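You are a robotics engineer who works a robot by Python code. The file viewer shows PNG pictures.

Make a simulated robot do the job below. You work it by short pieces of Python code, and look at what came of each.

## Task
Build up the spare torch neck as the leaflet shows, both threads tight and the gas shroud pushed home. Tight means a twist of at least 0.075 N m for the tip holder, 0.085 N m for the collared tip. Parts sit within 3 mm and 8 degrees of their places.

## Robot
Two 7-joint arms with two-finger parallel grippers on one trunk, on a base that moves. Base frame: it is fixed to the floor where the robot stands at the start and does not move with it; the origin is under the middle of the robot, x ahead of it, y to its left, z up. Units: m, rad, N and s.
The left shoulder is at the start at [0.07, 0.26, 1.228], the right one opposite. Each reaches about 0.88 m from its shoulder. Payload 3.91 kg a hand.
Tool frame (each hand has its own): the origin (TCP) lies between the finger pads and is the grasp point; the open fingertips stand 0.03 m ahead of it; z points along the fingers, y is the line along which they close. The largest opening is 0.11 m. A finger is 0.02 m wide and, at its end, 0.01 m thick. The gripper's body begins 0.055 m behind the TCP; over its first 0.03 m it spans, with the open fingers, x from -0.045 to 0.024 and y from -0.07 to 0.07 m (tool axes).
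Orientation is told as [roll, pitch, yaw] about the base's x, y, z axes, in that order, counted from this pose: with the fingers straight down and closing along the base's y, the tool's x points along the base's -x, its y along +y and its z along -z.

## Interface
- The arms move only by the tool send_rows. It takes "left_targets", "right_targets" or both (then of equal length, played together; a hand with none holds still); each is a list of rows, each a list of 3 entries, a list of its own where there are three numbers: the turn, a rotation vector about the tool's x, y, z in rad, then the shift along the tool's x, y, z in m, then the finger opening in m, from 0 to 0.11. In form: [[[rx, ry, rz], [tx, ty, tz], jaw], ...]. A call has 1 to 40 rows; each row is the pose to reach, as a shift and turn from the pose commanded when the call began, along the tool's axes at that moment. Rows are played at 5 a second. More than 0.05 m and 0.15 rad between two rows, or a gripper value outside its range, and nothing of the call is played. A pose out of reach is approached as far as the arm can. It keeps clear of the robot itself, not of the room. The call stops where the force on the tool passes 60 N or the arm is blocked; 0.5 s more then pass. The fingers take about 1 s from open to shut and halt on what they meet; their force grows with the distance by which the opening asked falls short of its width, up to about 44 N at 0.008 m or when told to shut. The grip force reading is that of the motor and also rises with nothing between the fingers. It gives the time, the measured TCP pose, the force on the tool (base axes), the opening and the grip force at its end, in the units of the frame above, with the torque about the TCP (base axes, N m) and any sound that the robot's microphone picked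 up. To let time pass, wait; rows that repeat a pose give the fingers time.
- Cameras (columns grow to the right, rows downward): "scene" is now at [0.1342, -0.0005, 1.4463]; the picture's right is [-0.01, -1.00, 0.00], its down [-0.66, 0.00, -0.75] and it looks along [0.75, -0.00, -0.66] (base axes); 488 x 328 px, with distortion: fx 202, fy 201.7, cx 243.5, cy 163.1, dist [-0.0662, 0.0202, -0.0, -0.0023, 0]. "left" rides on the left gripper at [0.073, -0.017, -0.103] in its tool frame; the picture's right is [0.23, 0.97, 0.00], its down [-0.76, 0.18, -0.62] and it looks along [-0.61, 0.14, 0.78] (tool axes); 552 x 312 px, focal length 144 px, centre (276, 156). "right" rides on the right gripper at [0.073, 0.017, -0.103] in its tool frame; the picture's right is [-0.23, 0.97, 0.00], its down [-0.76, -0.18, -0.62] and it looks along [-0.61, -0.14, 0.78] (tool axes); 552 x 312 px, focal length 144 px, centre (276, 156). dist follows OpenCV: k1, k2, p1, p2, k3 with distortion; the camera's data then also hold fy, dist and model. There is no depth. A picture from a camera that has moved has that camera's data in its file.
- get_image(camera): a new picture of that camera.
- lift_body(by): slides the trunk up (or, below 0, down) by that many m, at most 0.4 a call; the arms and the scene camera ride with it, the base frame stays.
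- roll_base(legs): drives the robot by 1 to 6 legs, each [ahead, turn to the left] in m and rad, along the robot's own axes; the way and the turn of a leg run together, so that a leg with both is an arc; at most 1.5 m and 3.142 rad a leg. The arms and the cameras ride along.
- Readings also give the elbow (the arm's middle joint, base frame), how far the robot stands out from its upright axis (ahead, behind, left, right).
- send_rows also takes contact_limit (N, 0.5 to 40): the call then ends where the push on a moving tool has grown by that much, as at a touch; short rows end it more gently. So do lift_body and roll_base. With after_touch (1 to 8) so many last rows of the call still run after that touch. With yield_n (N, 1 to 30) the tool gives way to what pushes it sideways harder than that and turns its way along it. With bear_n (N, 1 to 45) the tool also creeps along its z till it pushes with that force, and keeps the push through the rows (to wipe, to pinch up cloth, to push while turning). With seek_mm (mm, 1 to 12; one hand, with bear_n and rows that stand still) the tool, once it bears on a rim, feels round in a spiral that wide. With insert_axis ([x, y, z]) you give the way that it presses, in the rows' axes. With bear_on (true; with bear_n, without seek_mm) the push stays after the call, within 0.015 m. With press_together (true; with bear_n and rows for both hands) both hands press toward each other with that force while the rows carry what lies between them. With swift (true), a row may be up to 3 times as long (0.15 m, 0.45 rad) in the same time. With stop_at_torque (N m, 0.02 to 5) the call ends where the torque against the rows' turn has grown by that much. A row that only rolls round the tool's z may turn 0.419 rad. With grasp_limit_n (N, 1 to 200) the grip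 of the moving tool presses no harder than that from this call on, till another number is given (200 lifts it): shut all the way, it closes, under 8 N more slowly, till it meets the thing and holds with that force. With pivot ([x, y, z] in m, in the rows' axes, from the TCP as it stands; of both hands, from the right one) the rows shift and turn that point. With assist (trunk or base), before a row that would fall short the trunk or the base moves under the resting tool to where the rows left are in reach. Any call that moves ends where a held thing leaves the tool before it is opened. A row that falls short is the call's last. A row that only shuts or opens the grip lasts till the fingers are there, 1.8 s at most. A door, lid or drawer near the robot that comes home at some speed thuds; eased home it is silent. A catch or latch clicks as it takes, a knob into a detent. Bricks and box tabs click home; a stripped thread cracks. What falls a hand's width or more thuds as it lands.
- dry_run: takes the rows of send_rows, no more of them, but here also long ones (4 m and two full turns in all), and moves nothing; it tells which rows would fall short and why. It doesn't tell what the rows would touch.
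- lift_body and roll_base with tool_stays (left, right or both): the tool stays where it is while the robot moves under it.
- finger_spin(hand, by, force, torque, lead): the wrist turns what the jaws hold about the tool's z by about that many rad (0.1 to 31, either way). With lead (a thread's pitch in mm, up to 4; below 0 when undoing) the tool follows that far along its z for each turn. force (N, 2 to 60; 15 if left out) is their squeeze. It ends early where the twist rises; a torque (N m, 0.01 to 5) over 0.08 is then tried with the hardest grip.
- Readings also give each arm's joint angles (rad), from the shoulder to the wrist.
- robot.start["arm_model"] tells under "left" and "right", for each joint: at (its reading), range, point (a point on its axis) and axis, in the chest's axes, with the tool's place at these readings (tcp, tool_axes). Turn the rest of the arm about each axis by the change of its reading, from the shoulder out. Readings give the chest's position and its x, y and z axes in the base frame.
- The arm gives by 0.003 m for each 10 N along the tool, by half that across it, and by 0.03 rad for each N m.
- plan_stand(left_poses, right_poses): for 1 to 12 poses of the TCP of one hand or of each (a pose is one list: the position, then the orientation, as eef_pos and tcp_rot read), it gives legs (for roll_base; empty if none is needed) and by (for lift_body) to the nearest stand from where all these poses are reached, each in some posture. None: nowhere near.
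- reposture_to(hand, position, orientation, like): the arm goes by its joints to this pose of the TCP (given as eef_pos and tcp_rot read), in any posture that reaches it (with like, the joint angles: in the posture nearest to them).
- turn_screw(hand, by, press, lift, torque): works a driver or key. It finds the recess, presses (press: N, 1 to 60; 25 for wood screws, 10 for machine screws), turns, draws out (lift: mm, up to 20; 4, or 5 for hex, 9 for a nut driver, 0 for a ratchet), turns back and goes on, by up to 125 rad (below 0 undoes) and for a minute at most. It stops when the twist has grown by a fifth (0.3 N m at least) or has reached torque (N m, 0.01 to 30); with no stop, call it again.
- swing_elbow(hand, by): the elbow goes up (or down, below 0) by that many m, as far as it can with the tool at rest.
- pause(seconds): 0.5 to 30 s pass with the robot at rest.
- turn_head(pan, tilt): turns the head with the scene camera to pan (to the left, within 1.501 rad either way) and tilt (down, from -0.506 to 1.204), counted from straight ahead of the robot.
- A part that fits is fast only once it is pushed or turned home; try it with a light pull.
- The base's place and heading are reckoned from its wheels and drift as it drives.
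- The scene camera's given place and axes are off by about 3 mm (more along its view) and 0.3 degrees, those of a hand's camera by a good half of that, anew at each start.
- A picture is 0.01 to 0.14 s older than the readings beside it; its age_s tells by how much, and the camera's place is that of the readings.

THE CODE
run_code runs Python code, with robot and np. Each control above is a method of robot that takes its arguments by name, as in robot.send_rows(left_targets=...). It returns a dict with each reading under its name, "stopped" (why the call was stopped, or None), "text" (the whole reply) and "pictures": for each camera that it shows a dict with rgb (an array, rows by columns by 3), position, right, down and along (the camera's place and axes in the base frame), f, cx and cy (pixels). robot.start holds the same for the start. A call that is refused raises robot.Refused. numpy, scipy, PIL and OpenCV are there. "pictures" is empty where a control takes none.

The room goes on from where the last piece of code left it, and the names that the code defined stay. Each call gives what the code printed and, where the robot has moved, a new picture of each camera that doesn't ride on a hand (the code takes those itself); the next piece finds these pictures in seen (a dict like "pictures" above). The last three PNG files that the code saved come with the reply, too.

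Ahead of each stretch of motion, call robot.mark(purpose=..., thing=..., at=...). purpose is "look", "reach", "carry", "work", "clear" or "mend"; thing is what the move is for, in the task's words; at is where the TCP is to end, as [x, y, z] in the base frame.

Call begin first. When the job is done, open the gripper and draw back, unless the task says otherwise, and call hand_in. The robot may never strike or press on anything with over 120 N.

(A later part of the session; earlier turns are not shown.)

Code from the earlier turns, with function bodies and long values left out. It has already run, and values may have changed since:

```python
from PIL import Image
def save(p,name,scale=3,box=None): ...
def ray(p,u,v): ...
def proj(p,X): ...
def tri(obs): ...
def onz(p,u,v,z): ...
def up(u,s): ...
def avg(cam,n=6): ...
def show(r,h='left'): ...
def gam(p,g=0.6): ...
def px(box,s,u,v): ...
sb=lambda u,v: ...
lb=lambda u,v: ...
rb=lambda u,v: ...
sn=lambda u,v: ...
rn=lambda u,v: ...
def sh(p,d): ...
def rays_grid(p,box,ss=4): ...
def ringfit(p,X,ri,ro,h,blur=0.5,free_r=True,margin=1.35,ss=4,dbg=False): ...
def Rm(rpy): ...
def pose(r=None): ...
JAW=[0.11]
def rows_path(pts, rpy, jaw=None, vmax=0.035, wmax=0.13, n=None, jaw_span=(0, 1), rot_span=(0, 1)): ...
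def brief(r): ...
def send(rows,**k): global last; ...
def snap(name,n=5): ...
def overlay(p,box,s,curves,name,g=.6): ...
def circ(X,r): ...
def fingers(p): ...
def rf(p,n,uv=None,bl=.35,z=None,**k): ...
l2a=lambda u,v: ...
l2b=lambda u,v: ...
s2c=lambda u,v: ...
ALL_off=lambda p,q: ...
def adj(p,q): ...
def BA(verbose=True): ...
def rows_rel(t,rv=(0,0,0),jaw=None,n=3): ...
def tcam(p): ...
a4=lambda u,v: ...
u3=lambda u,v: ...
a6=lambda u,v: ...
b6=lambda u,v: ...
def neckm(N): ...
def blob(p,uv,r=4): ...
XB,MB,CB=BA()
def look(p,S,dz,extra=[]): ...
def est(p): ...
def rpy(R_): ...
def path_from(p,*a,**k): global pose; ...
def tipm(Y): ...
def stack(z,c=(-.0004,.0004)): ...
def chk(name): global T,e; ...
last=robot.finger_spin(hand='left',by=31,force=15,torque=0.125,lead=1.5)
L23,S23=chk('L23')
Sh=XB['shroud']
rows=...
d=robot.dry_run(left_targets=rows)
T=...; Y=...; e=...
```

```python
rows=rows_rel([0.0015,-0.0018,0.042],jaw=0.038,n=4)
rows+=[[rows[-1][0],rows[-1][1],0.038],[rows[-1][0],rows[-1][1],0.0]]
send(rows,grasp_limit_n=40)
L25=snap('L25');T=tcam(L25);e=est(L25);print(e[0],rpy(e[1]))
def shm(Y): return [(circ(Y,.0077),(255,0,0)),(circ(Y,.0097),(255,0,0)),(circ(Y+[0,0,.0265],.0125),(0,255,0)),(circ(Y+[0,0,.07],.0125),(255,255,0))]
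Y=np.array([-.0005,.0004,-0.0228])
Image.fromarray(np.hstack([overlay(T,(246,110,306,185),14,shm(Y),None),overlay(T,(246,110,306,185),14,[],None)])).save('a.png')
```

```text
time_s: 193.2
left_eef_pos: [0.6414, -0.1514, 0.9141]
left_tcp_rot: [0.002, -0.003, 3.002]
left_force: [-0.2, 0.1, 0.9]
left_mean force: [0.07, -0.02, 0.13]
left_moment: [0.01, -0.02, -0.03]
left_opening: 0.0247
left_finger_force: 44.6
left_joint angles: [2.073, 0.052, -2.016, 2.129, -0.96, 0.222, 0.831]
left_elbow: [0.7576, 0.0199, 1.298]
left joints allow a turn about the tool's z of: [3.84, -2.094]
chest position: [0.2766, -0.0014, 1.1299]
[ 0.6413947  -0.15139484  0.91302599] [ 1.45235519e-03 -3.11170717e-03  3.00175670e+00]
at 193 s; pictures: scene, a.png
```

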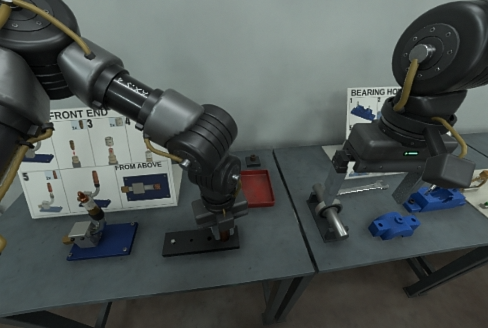

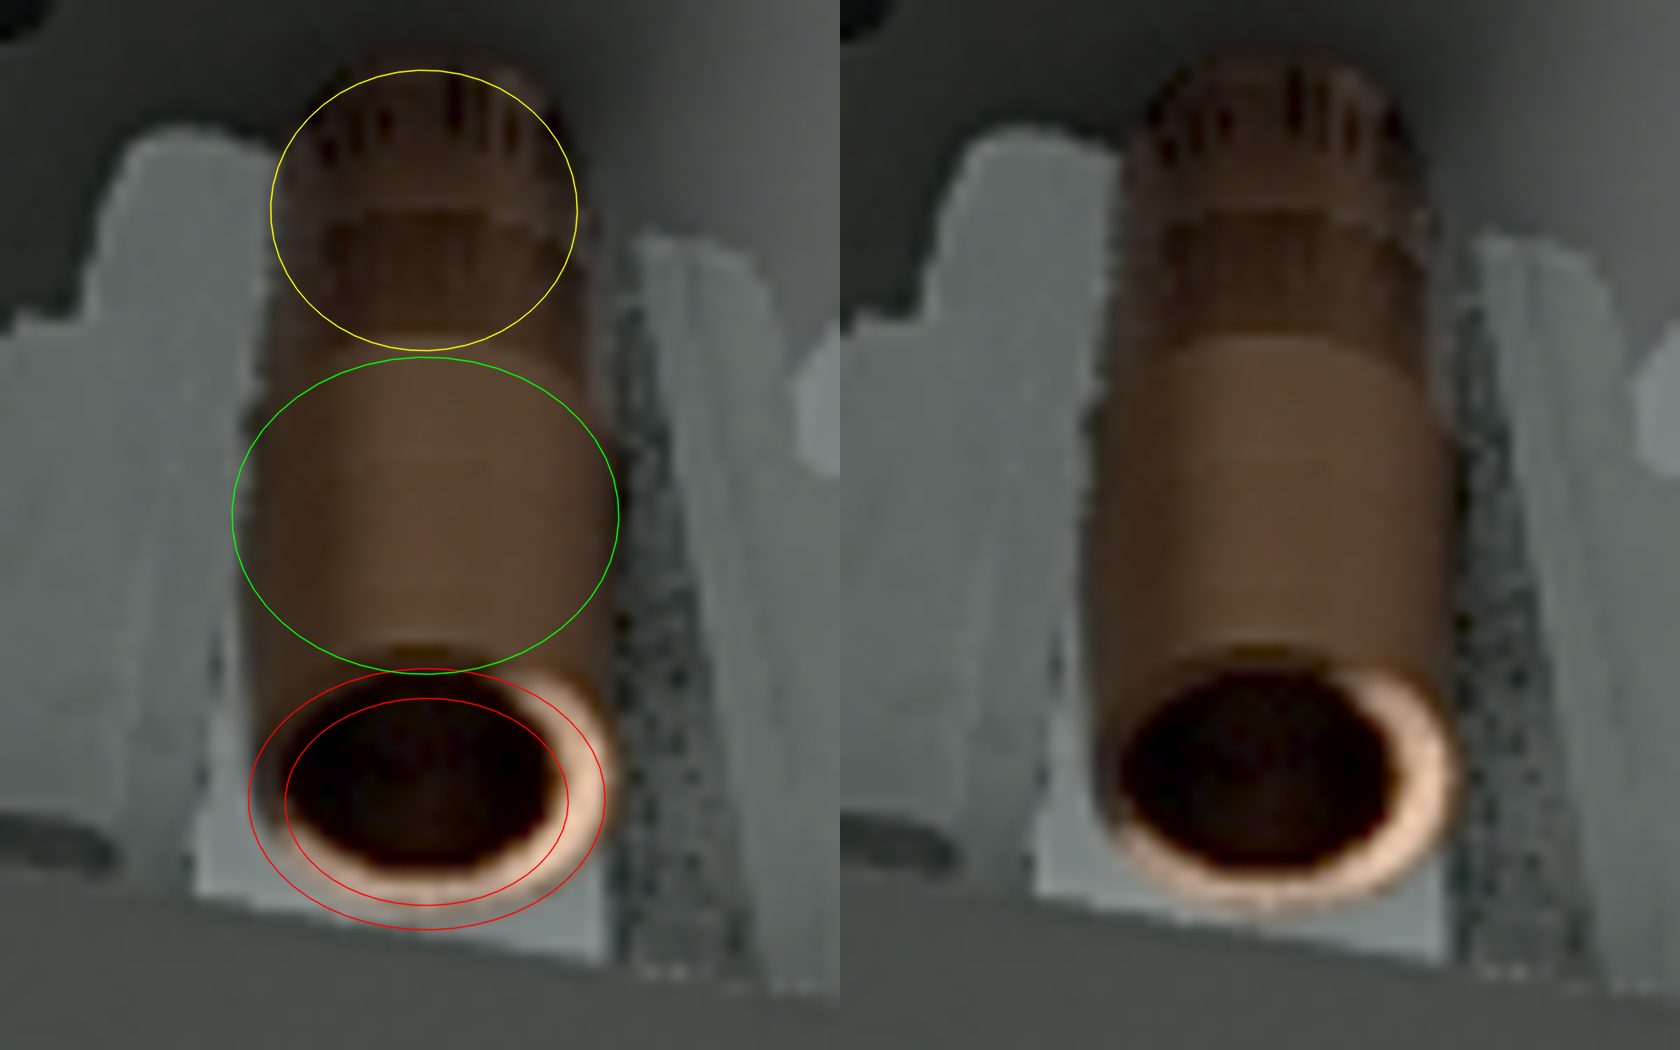

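```python
Y=np.array([.0004,.0002,-0.022])
rows=path_from(L25,[[e[0][0],e[0][1],1.03],[0.715,-0.02,1.112],[0.7767,0.0932,1.112]],[0.001,-0.002,3.0],vmax=.03)
d=robot.dry_run(left_targets=rows);print(len(rows),d['text'])
if 'every row' in d['text']:
    robot.mark(purpose='carry',thing='gas shroud',at=[0.777,0.0928,1.046])
    send(rows)
    def chk(name):
        global e,T
        p=snap(name);S=avg('scene');e=est(p);print(e[0],rpy(e[1]));T=tcam(p)
        Image.fromarray(np.hstack([overlay(T,(256,86,296,180),11,shm(Y)+stack(e[0][2],Y[:2]),None),overlay(T,(256,86,296,180),11,[],None),overlay(S,(66,176,113,223),22,[],None,.7)[:,:900]])).save('b.png')
        Image.fromarray(np.hstack([overlay(T,(259,86,293,126),24,shm(Y)+stack(e[0][2],Y[:2]),None),overlay(T,(259,86,293,126),24,[],None)])).save('a.png')
        return p,S
    L26,S26=chk('L26')
```

```text
18 every row is in reach
time_s: 197.2
left_eef_pos: [0.7767, 0.0935, 1.1124]
left_tcp_rot: [-0.001, 0.0, 2.999]
left_force: [0.0, 0.5, -0.7]
left_moment: [-0.02, 0.0, 0.0]
left_opening: 0.0247
left_finger_force: 43.9
left_joint angles: [2.658, 0.782, -2.168, 2.189, -1.361, 0.721, 0.052]
left_elbow: [0.7164, 0.3374, 1.3789]
left joints allow a turn about the tool's z of: [2.967, -2.793]
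chest position: [0.2771, -0.0007, 1.1318]
[0.77703317 0.09385744 1.11262933] [-7.83376357e-04  3.84322354e-04  3.00005496e+00]
at 197 s; pictures: scene, b.png, a.png
```

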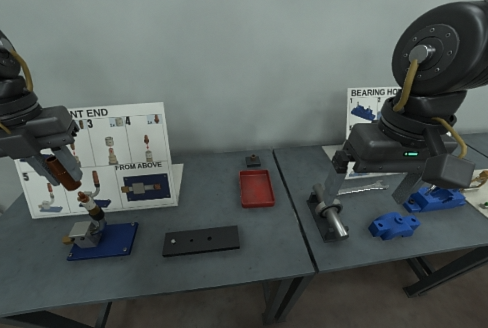

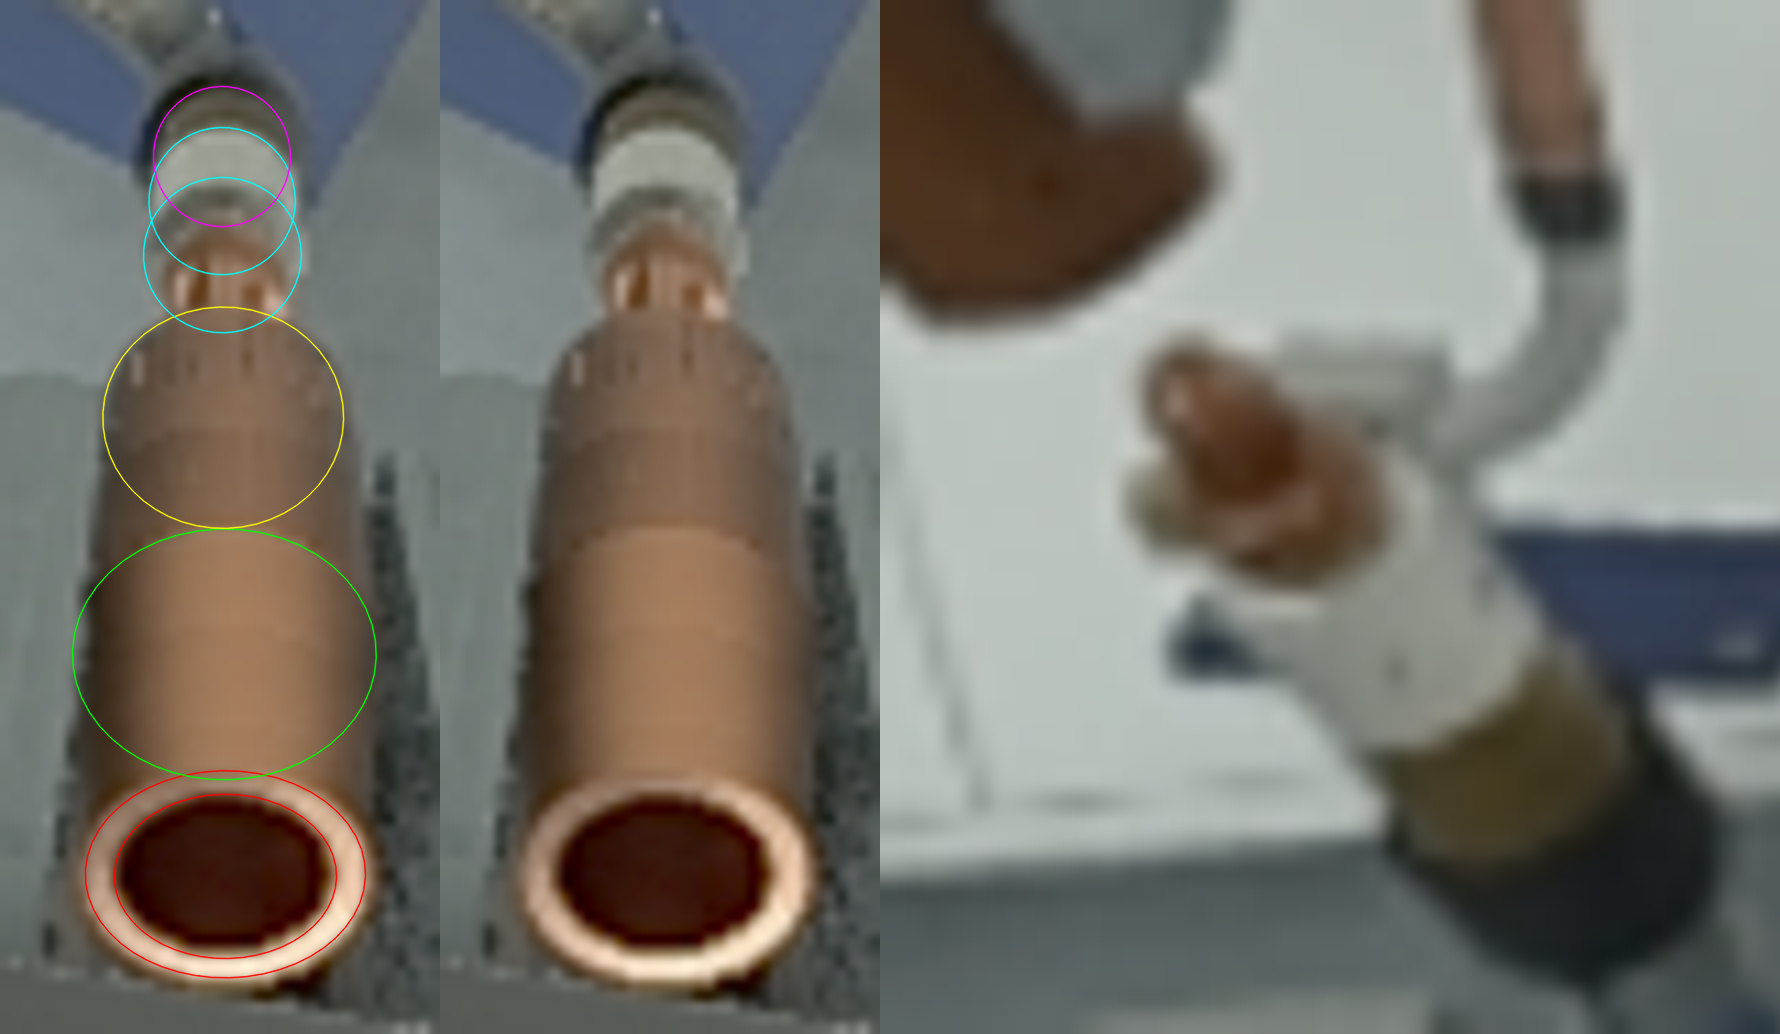

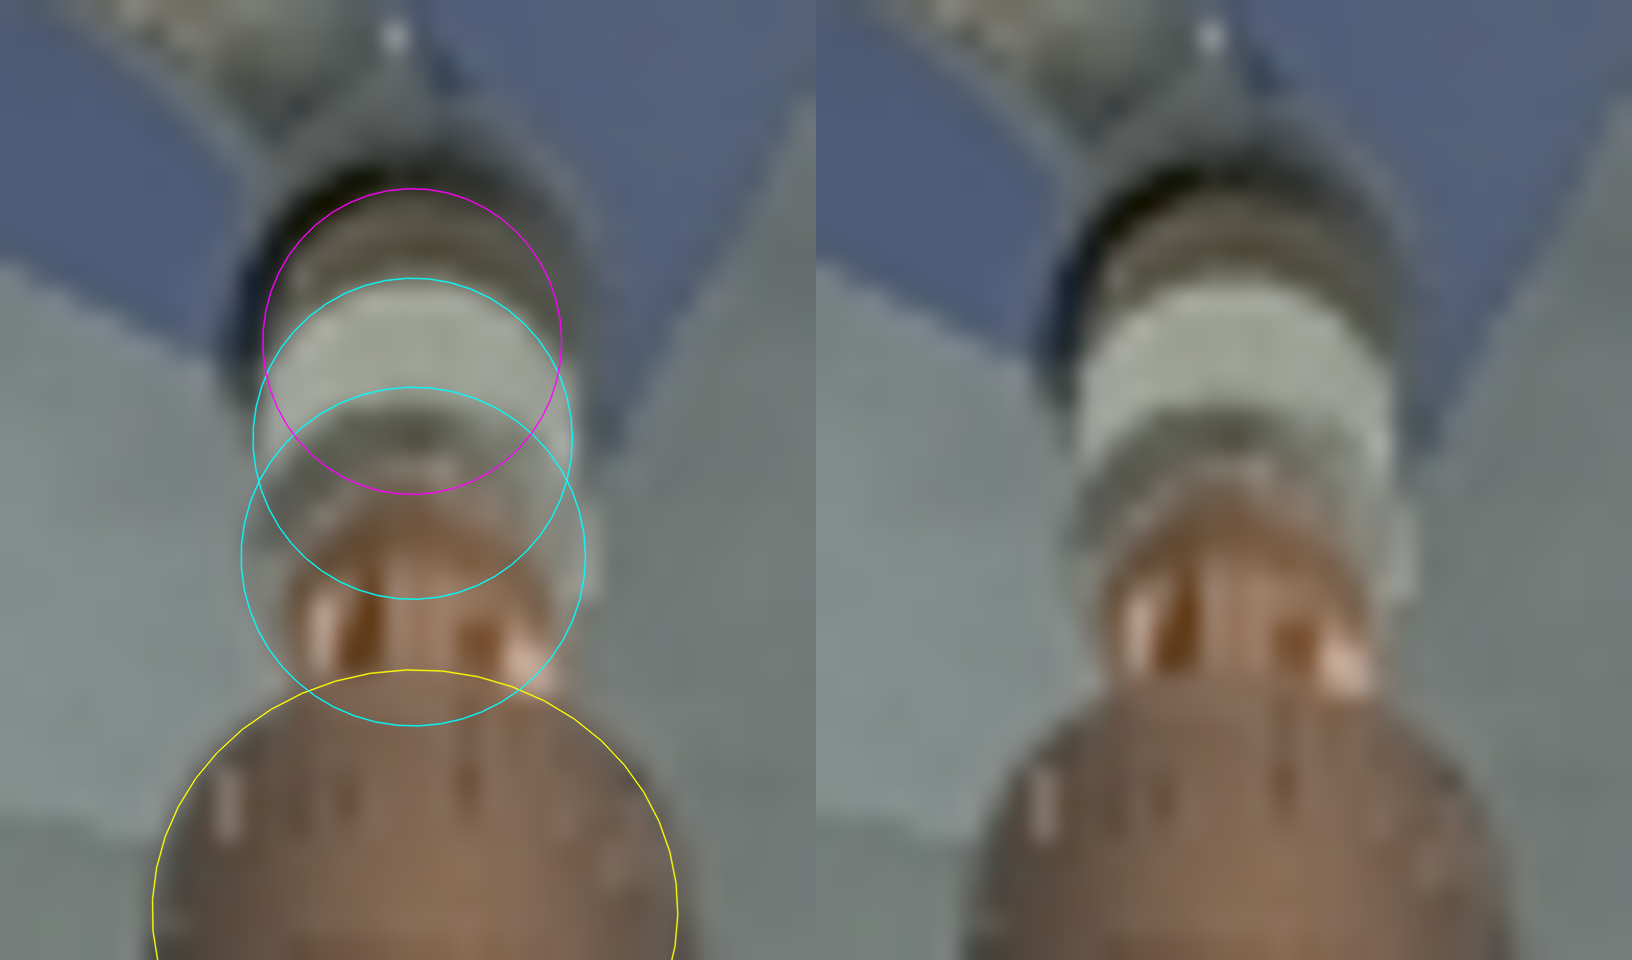

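```python
send(rows_rel([-0.0002,0.0,0.041],n=5))
L27,S27=chk('L27')
```

```text
time_s: 198.5
left_eef_pos: [0.7769, 0.0923, 1.0718]
left_tcp_rot: [-0.003, 0.0, 3.001]
left_force: [-1.0, -0.2, 0.0]
left_moment: [0.0, -0.02, -0.01]
left_opening: 0.0247
left_finger_force: 44.3
left_joint angles: [2.59, 0.806, -2.19, 2.26, -1.295, 0.618, 0.122]
left_elbow: [0.7289, 0.3339, 1.3619]
left joints allow a turn about the tool's z of: [3.142, -2.793]
chest position: [0.277, -0.0008, 1.1316]
[0.77650855 0.09287171 1.07175694] [-3.26170043e-03  4.24450723e-04  3.00171738e+00]
at 199 s; pictures: scene, b.png, a.png
```

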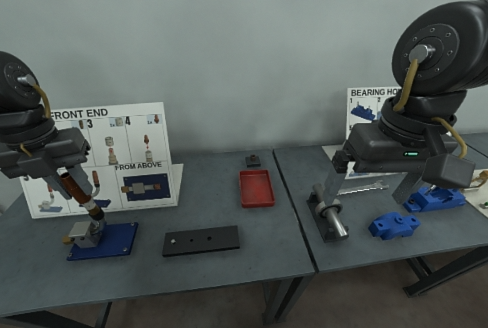

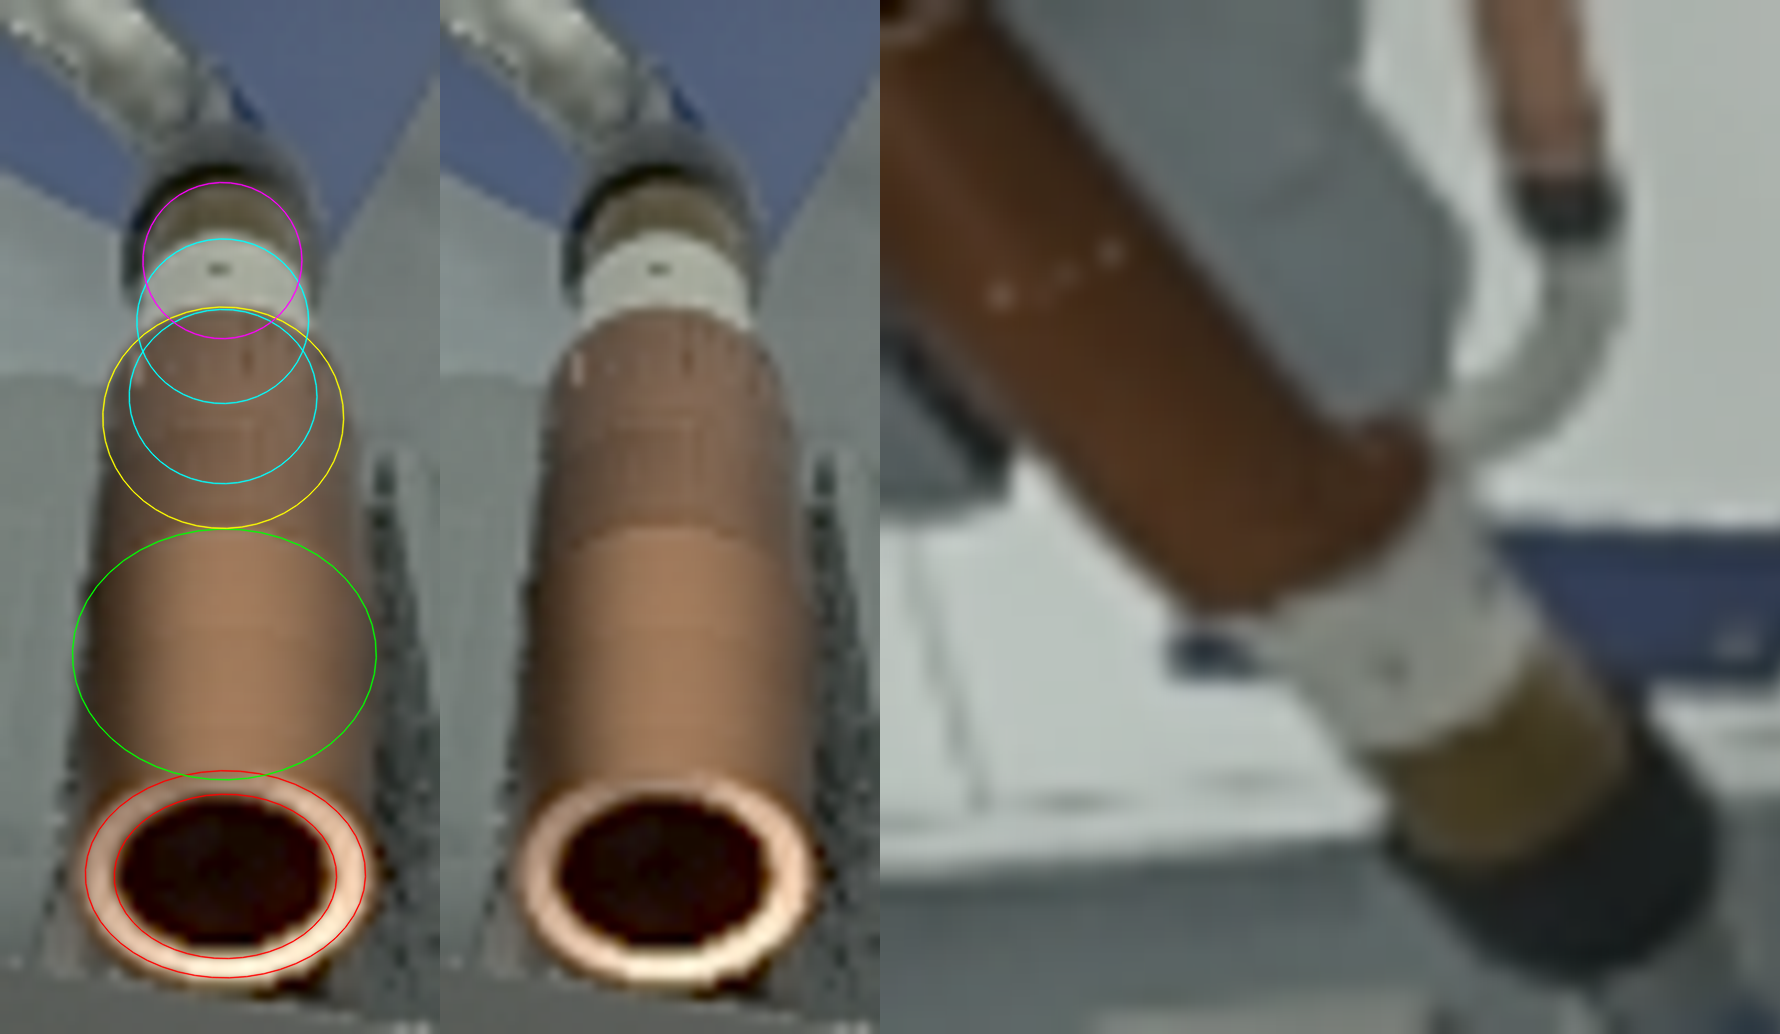

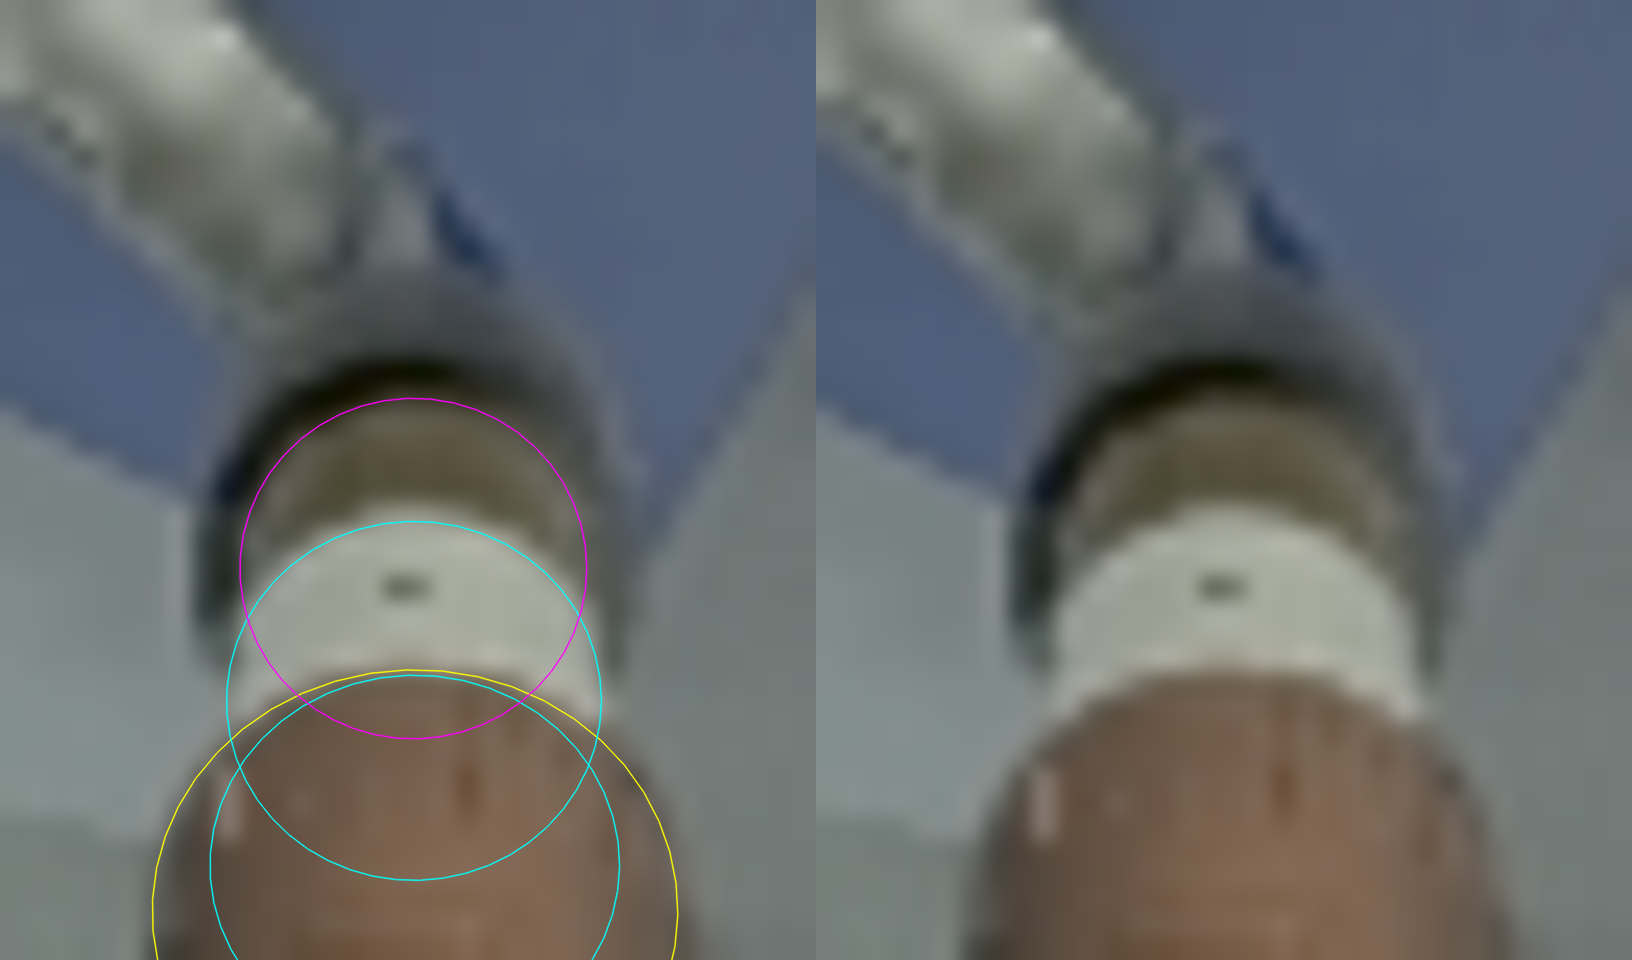

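```python
c=[0.0003,-0.0001]
rows=[[[0,0,0],[c[0],c[1],z],0.0] for z in (0.002,0.004,0.006,0.008,0.011,0.015,0.019,0.022,0.024,0.026,0.028,0.031,0.034,0.037,0.040,0.042,0.044,0.046,0.048)]
send(rows,contact_limit=5)
L28,S28=chk('L28')
```

```text
time_s: 202.6
left_eef_pos: [0.7772, 0.0934, 1.0295]
left_tcp_rot: [-0.003, 0.0, 3.001]
left_force: [-1.4, -0.4, -2.8]
left_moment: [0.04, 0.02, -0.01]
left_opening: 0.0247
left_finger_force: 44.2
left_joint angles: [2.487, 0.831, -2.196, 2.314, -1.255, 0.496, 0.173]
left_elbow: [0.7503, 0.3324, 1.3352]
left joints allow a turn about the tool's z of: [3.142, -2.793]
chest position: [0.2768, -0.0007, 1.1316]
heard: snap
stopped in row 18 (left hand): the force on the tool changed by as much as was asked; the commanded pose now lies on the row's line, as far along as the tool got
[0.777051   0.09296975 1.02906251] [-3.40447758e-03  2.38413179e-04  3.00200175e+00]
at 203 s; pictures: scene, b.png, a.png
```

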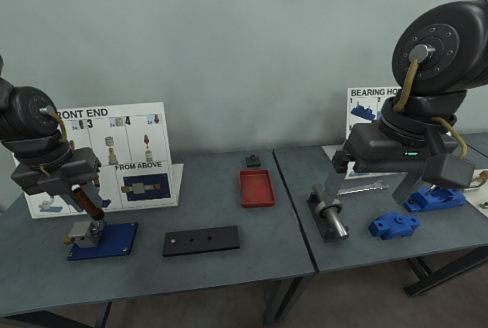

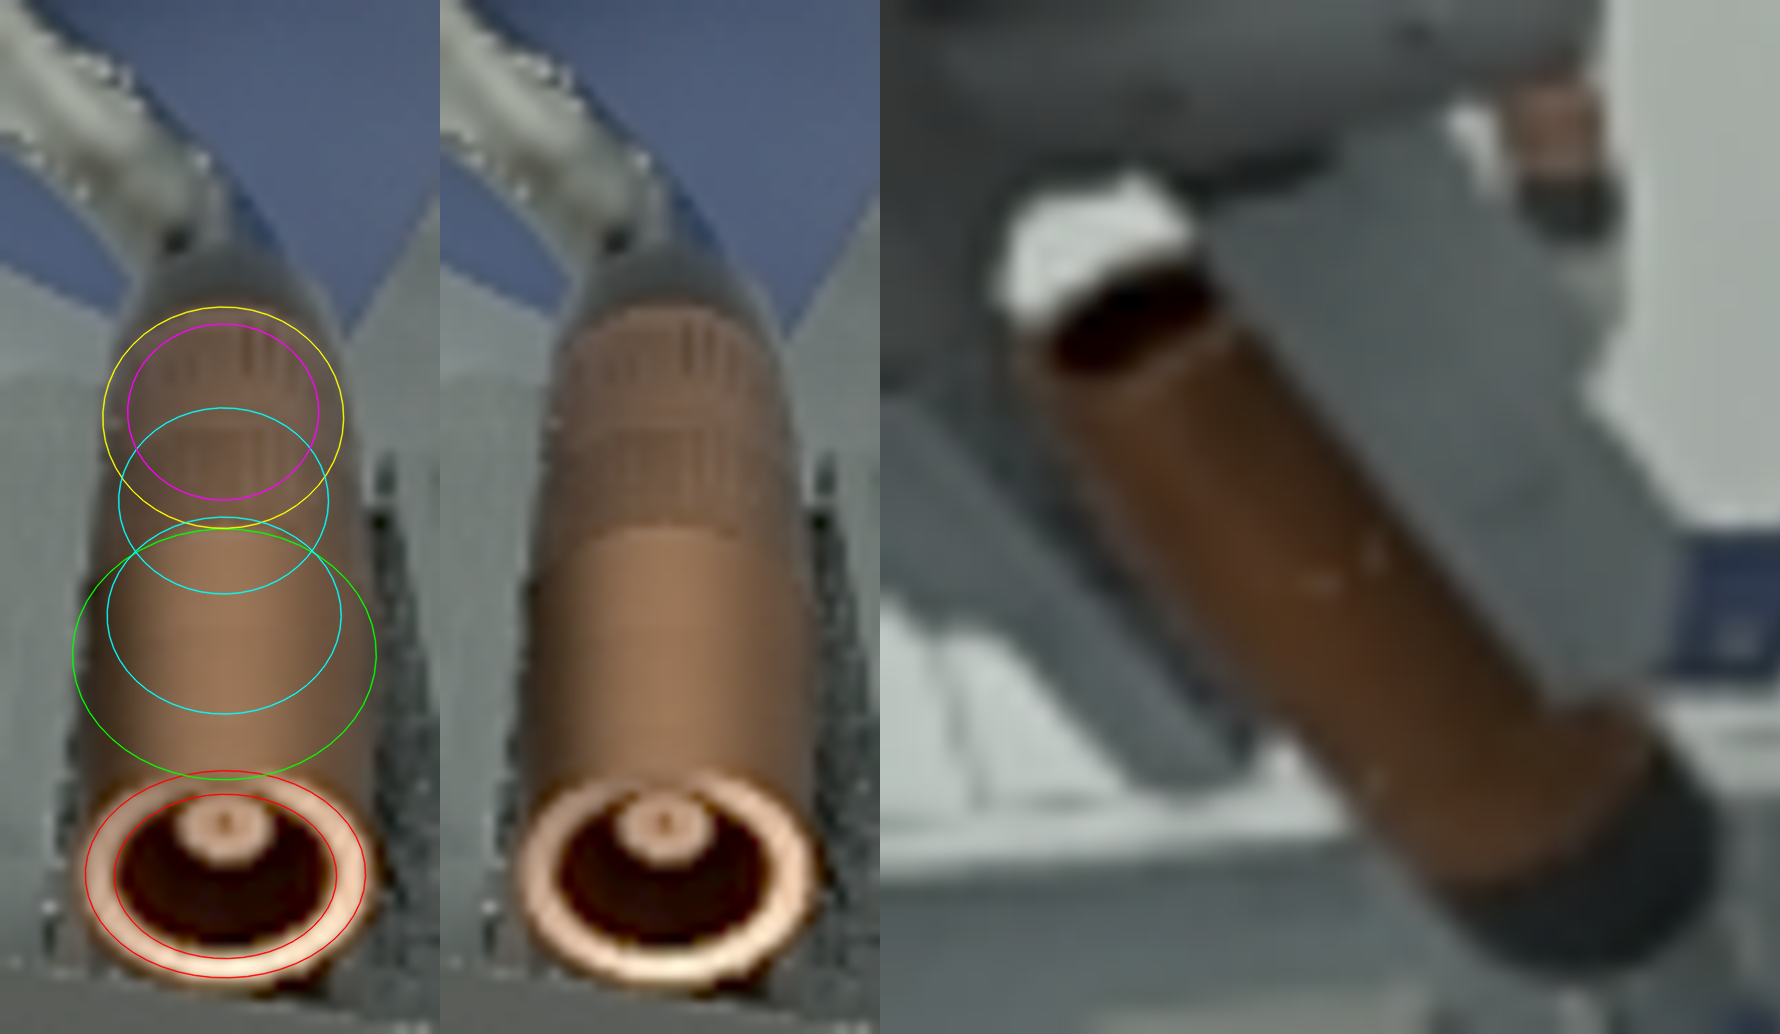

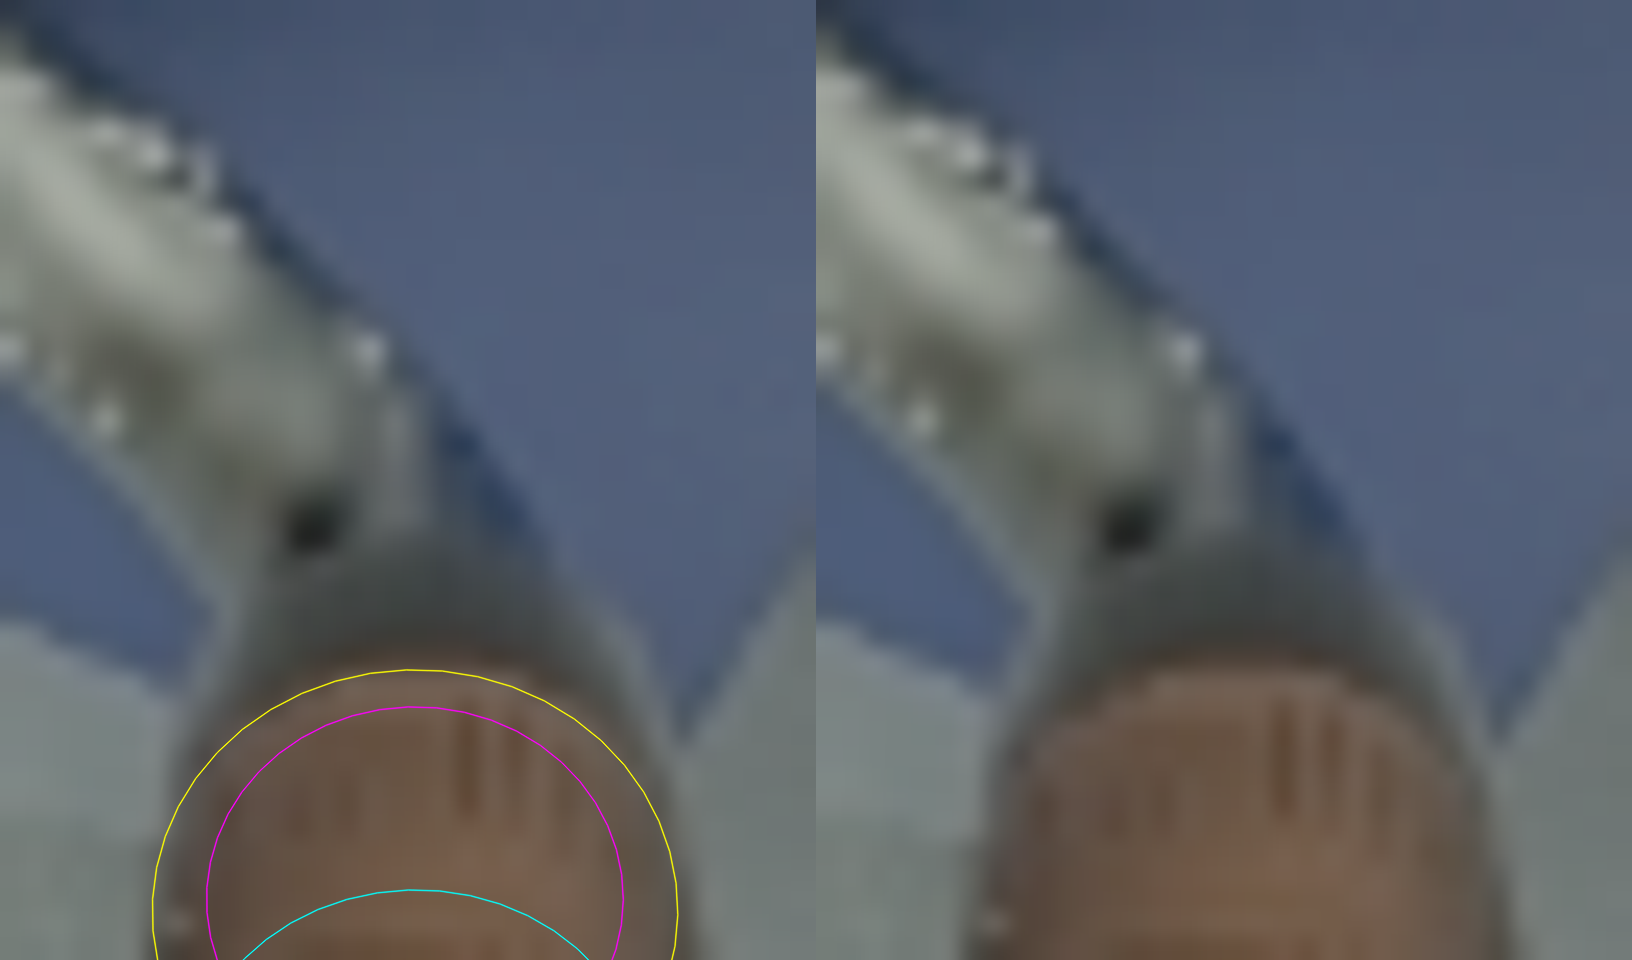

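```python
robot.mark(purpose='work',thing='gas shroud',at=[0.777,0.093,1.028])
send([[[0,0,0],[0,0,0],0.0]]*5,bear_n=18)
L29,S29=chk('L29')
```

```text
time_s: 203.8
left_eef_pos: [0.7772, 0.0934, 1.0295]
left_tcp_rot: [-0.003, 0.0, 3.001]
left_force: [2.4, 2.8, 15.8]
left_mean force: [2.21, 2.66, 15.79]
left_moment: [0.07, 0.12, -0.02]
left_opening: 0.0247
left_finger_force: 44.0
left_joint angles: [2.484, 0.831, -2.194, 2.313, -1.258, 0.494, 0.169]
left_elbow: [0.7545, 0.3325, 1.3372]
left joints allow a turn about the tool's z of: [3.142, -2.793]
chest position: [0.2768, -0.001, 1.1294]
[0.77702738 0.09297348 1.02904325] [-3.51881806e-03  7.41656768e-04  3.00196128e+00]
at 204 s; pictures: scene, b.png, a.png
```

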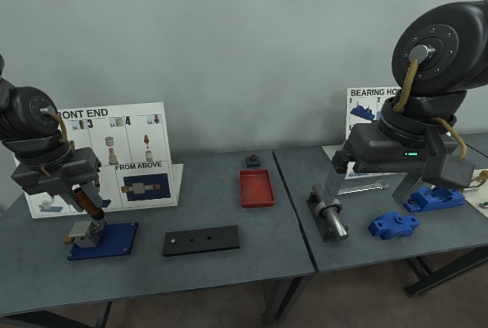

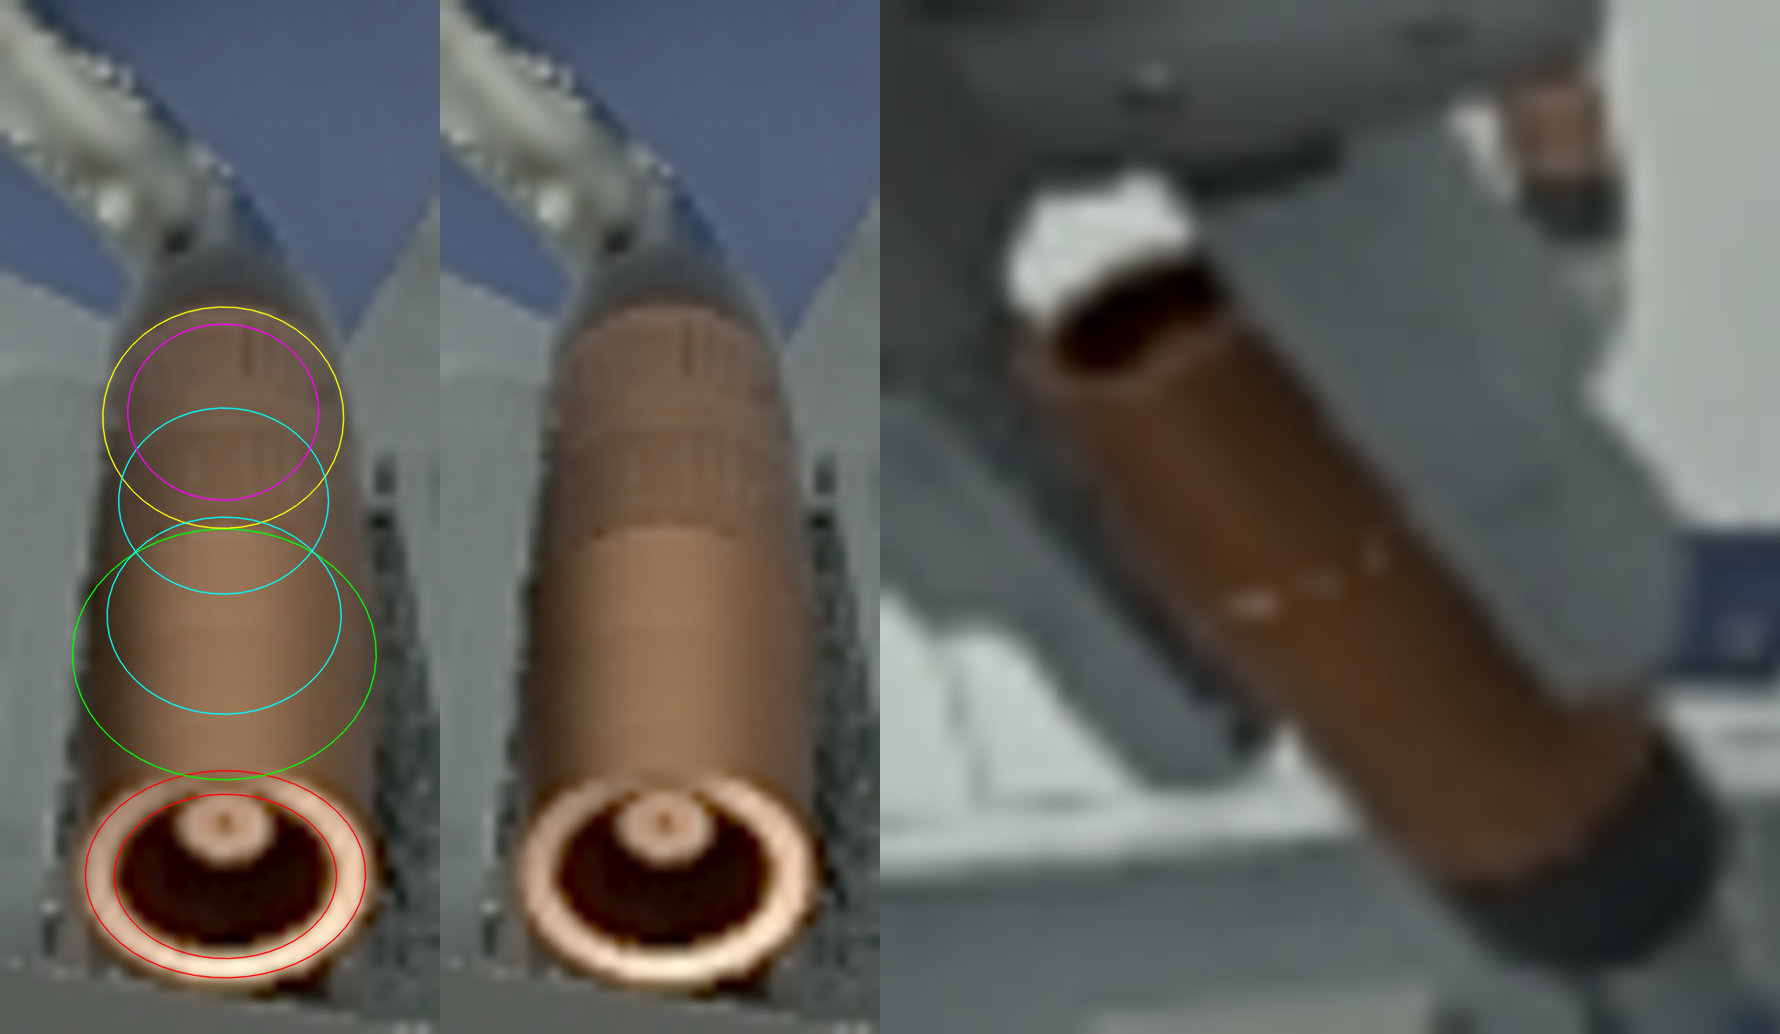

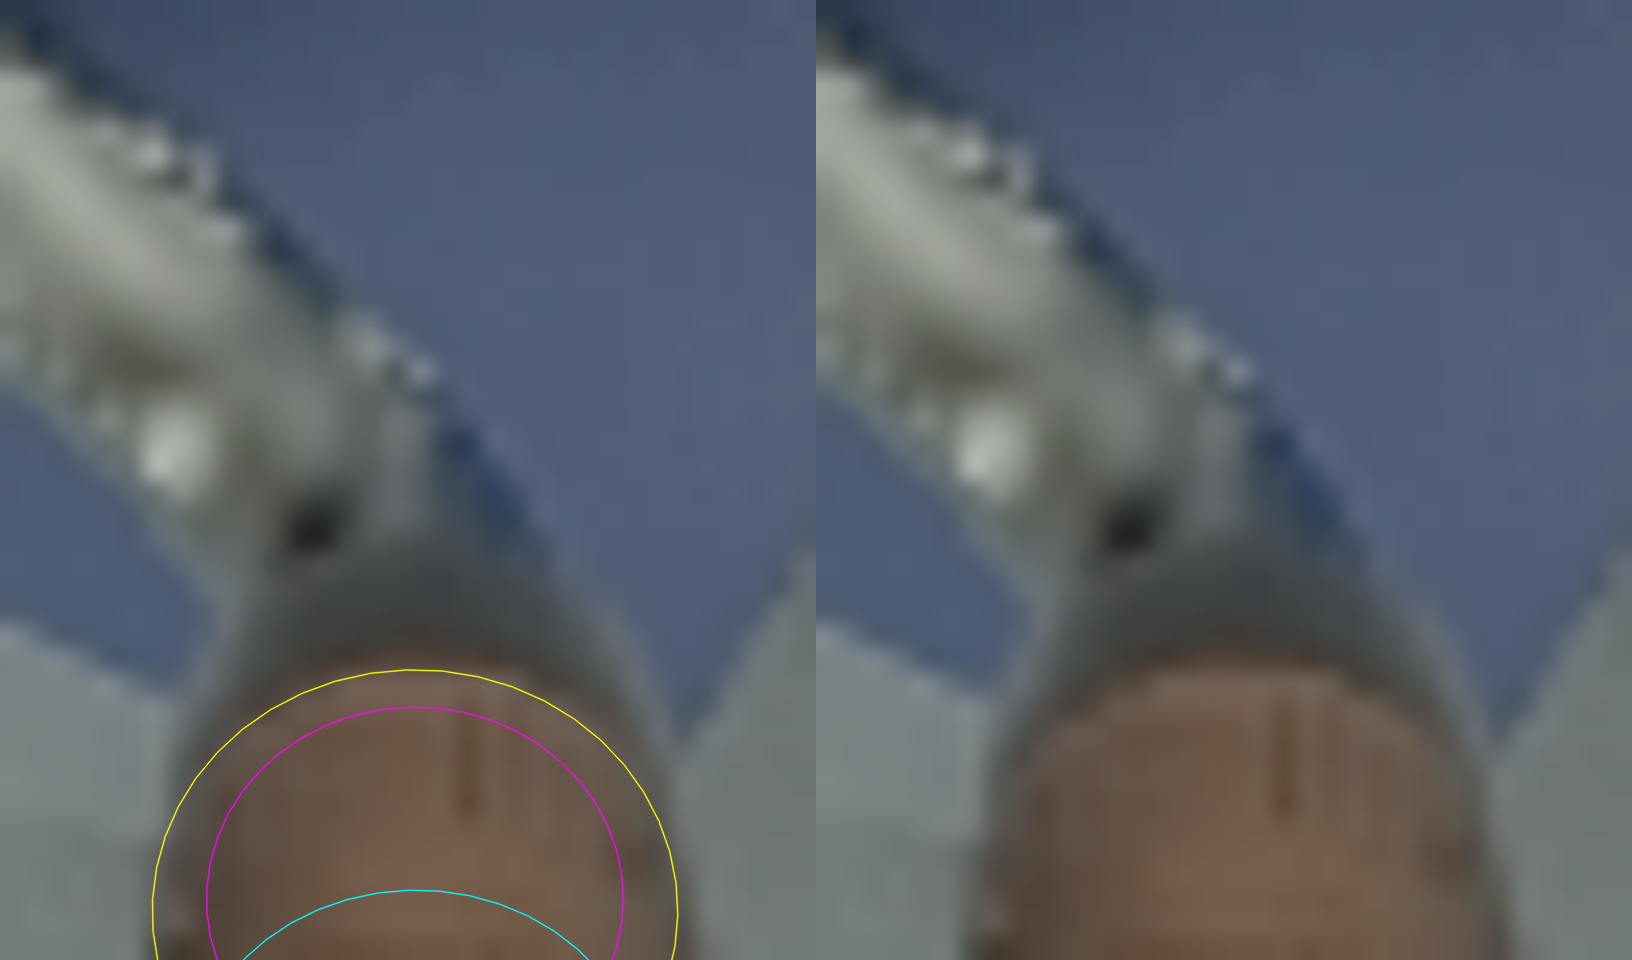

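```python
r=robot.pause(seconds=0.5);fz=r['left_mean force'][2] if 'left_mean force' in r else r['left_force'][2];print(fz)
dzp=-(fz+3.5)*0.0003
send([[[0,0,0],[0,0,dzp*s],0.0] for s in (0.4,0.8,1,1,1,1)])
```

```text
16.06
time_s: 205.6
left_eef_pos: [0.7772, 0.0934, 1.0295]
left_tcp_rot: [-0.003, 0.0, 3.001]
left_force: [0.8, 2.7, 2.8]
left_mean force: [1.1, 2.51, 3.18]
left_moment: [0.03, 0.0, -0.05]
left_opening: 0.0247
left_finger_force: 44.3
left_joint angles: [2.484, 0.831, -2.19, 2.316, -1.258, 0.494, 0.173]
left_elbow: [0.7528, 0.3309, 1.3363]
left joints allow a turn about the tool's z of: [3.142, -2.793]
chest position: [0.2762, -0.0011, 1.1313]
at 206 s; pictures: scene
```

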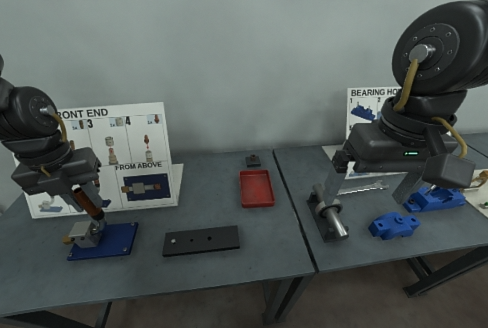

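```python
send([[[0,0,0],[0,0,-0.003*s],0.0] for s in (0.6,1,1,1,1)])
```

```text
time_s: 206.7
left_eef_pos: [0.7772, 0.0934, 1.0295]
left_tcp_rot: [-0.003, 0.0, 3.001]
left_force: [-0.5, 2.8, -8.3]
left_mean force: [-0.61, 1.54, -8.4]
left_moment: [0.06, -0.05, 0.0]
left_opening: 0.0247
left_finger_force: 44.1
left_joint angles: [2.485, 0.831, -2.189, 2.318, -1.26, 0.496, 0.175]
left_elbow: [0.7503, 0.3331, 1.3398]
left joints allow a turn about the tool's z of: [3.142, -2.793]
chest position: [0.2779, -0.0004, 1.13]
at 207 s; pictures: scene
```

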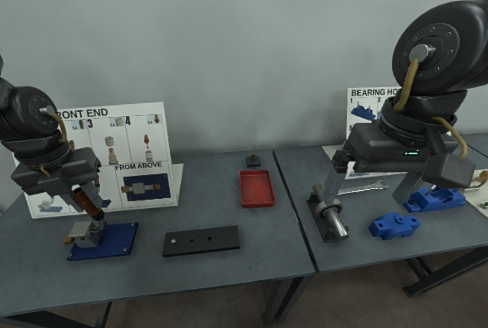

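```python
JAW[0]=0.045
rows=[[[0,0,0],[0,0,0.001],0.045]]+path_from(L29,[[e[0][0],e[0][1],1.125],[0.70,0.02,1.135]],[0,0,3.0],0.07,vmax=.03,jaw_span=(0,.6))
d=robot.dry_run(left_targets=rows);print(len(rows),d['text'])
if 'every row' in d['text']:
    robot.mark(purpose='clear',thing='gas shroud',at=[0.70,0.02,1.135])
    send([[[0,0,0],[0,0,0],0.045]])
    send(rows[1:])
    L30=snap('L30');S30=avg('scene')
    save(gam(L30,.7),'l.png',3);save(gam(S30,.7),'s.png',12,(55,160,145,265));save(gam(S30,.8),'a.png',3)
```

```text
9 every row is in reach
time_s: 208.3
left_eef_pos: [0.7772, 0.0912, 1.0284]
left_tcp_rot: [-0.003, 0.0, 2.999]
left_force: [0.1, -0.7, -0.2]
left_mean force: [0.07, 1.1, -0.73]
left_moment: [0.01, 0.0, 0.0]
left_opening: 0.0447
left_finger_force: 0.1
left_joint angles: [2.482, 0.829, -2.187, 2.316, -1.258, 0.494, 0.175]
left_elbow: [0.7507, 0.3351, 1.3354]
left joints allow a turn about the tool's z of: [3.142, -2.793]
chest position: [0.2774, -0.0006, 1.1301]
time_s: 210.4
left_eef_pos: [0.6999, 0.0202, 1.1377]
left_tcp_rot: [0.001, 0.002, 3.001]
left_force: [-1.3, 0.3, 0.7]
left_moment: [-0.01, 0.03, 0.02]
left_opening: 0.07
left_finger_force: 0.1
left_joint angles: [2.649, 0.606, -1.953, 2.265, -1.201, 0.833, 0.447]
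left_elbow: [0.7035, 0.2803, 1.4158]
left joints allow a turn about the tool's z of: [3.316, -2.443]
chest position: [0.2765, -0.0004, 1.1302]
at 210 s; pictures: scene, l.png, s.png, a.png
```

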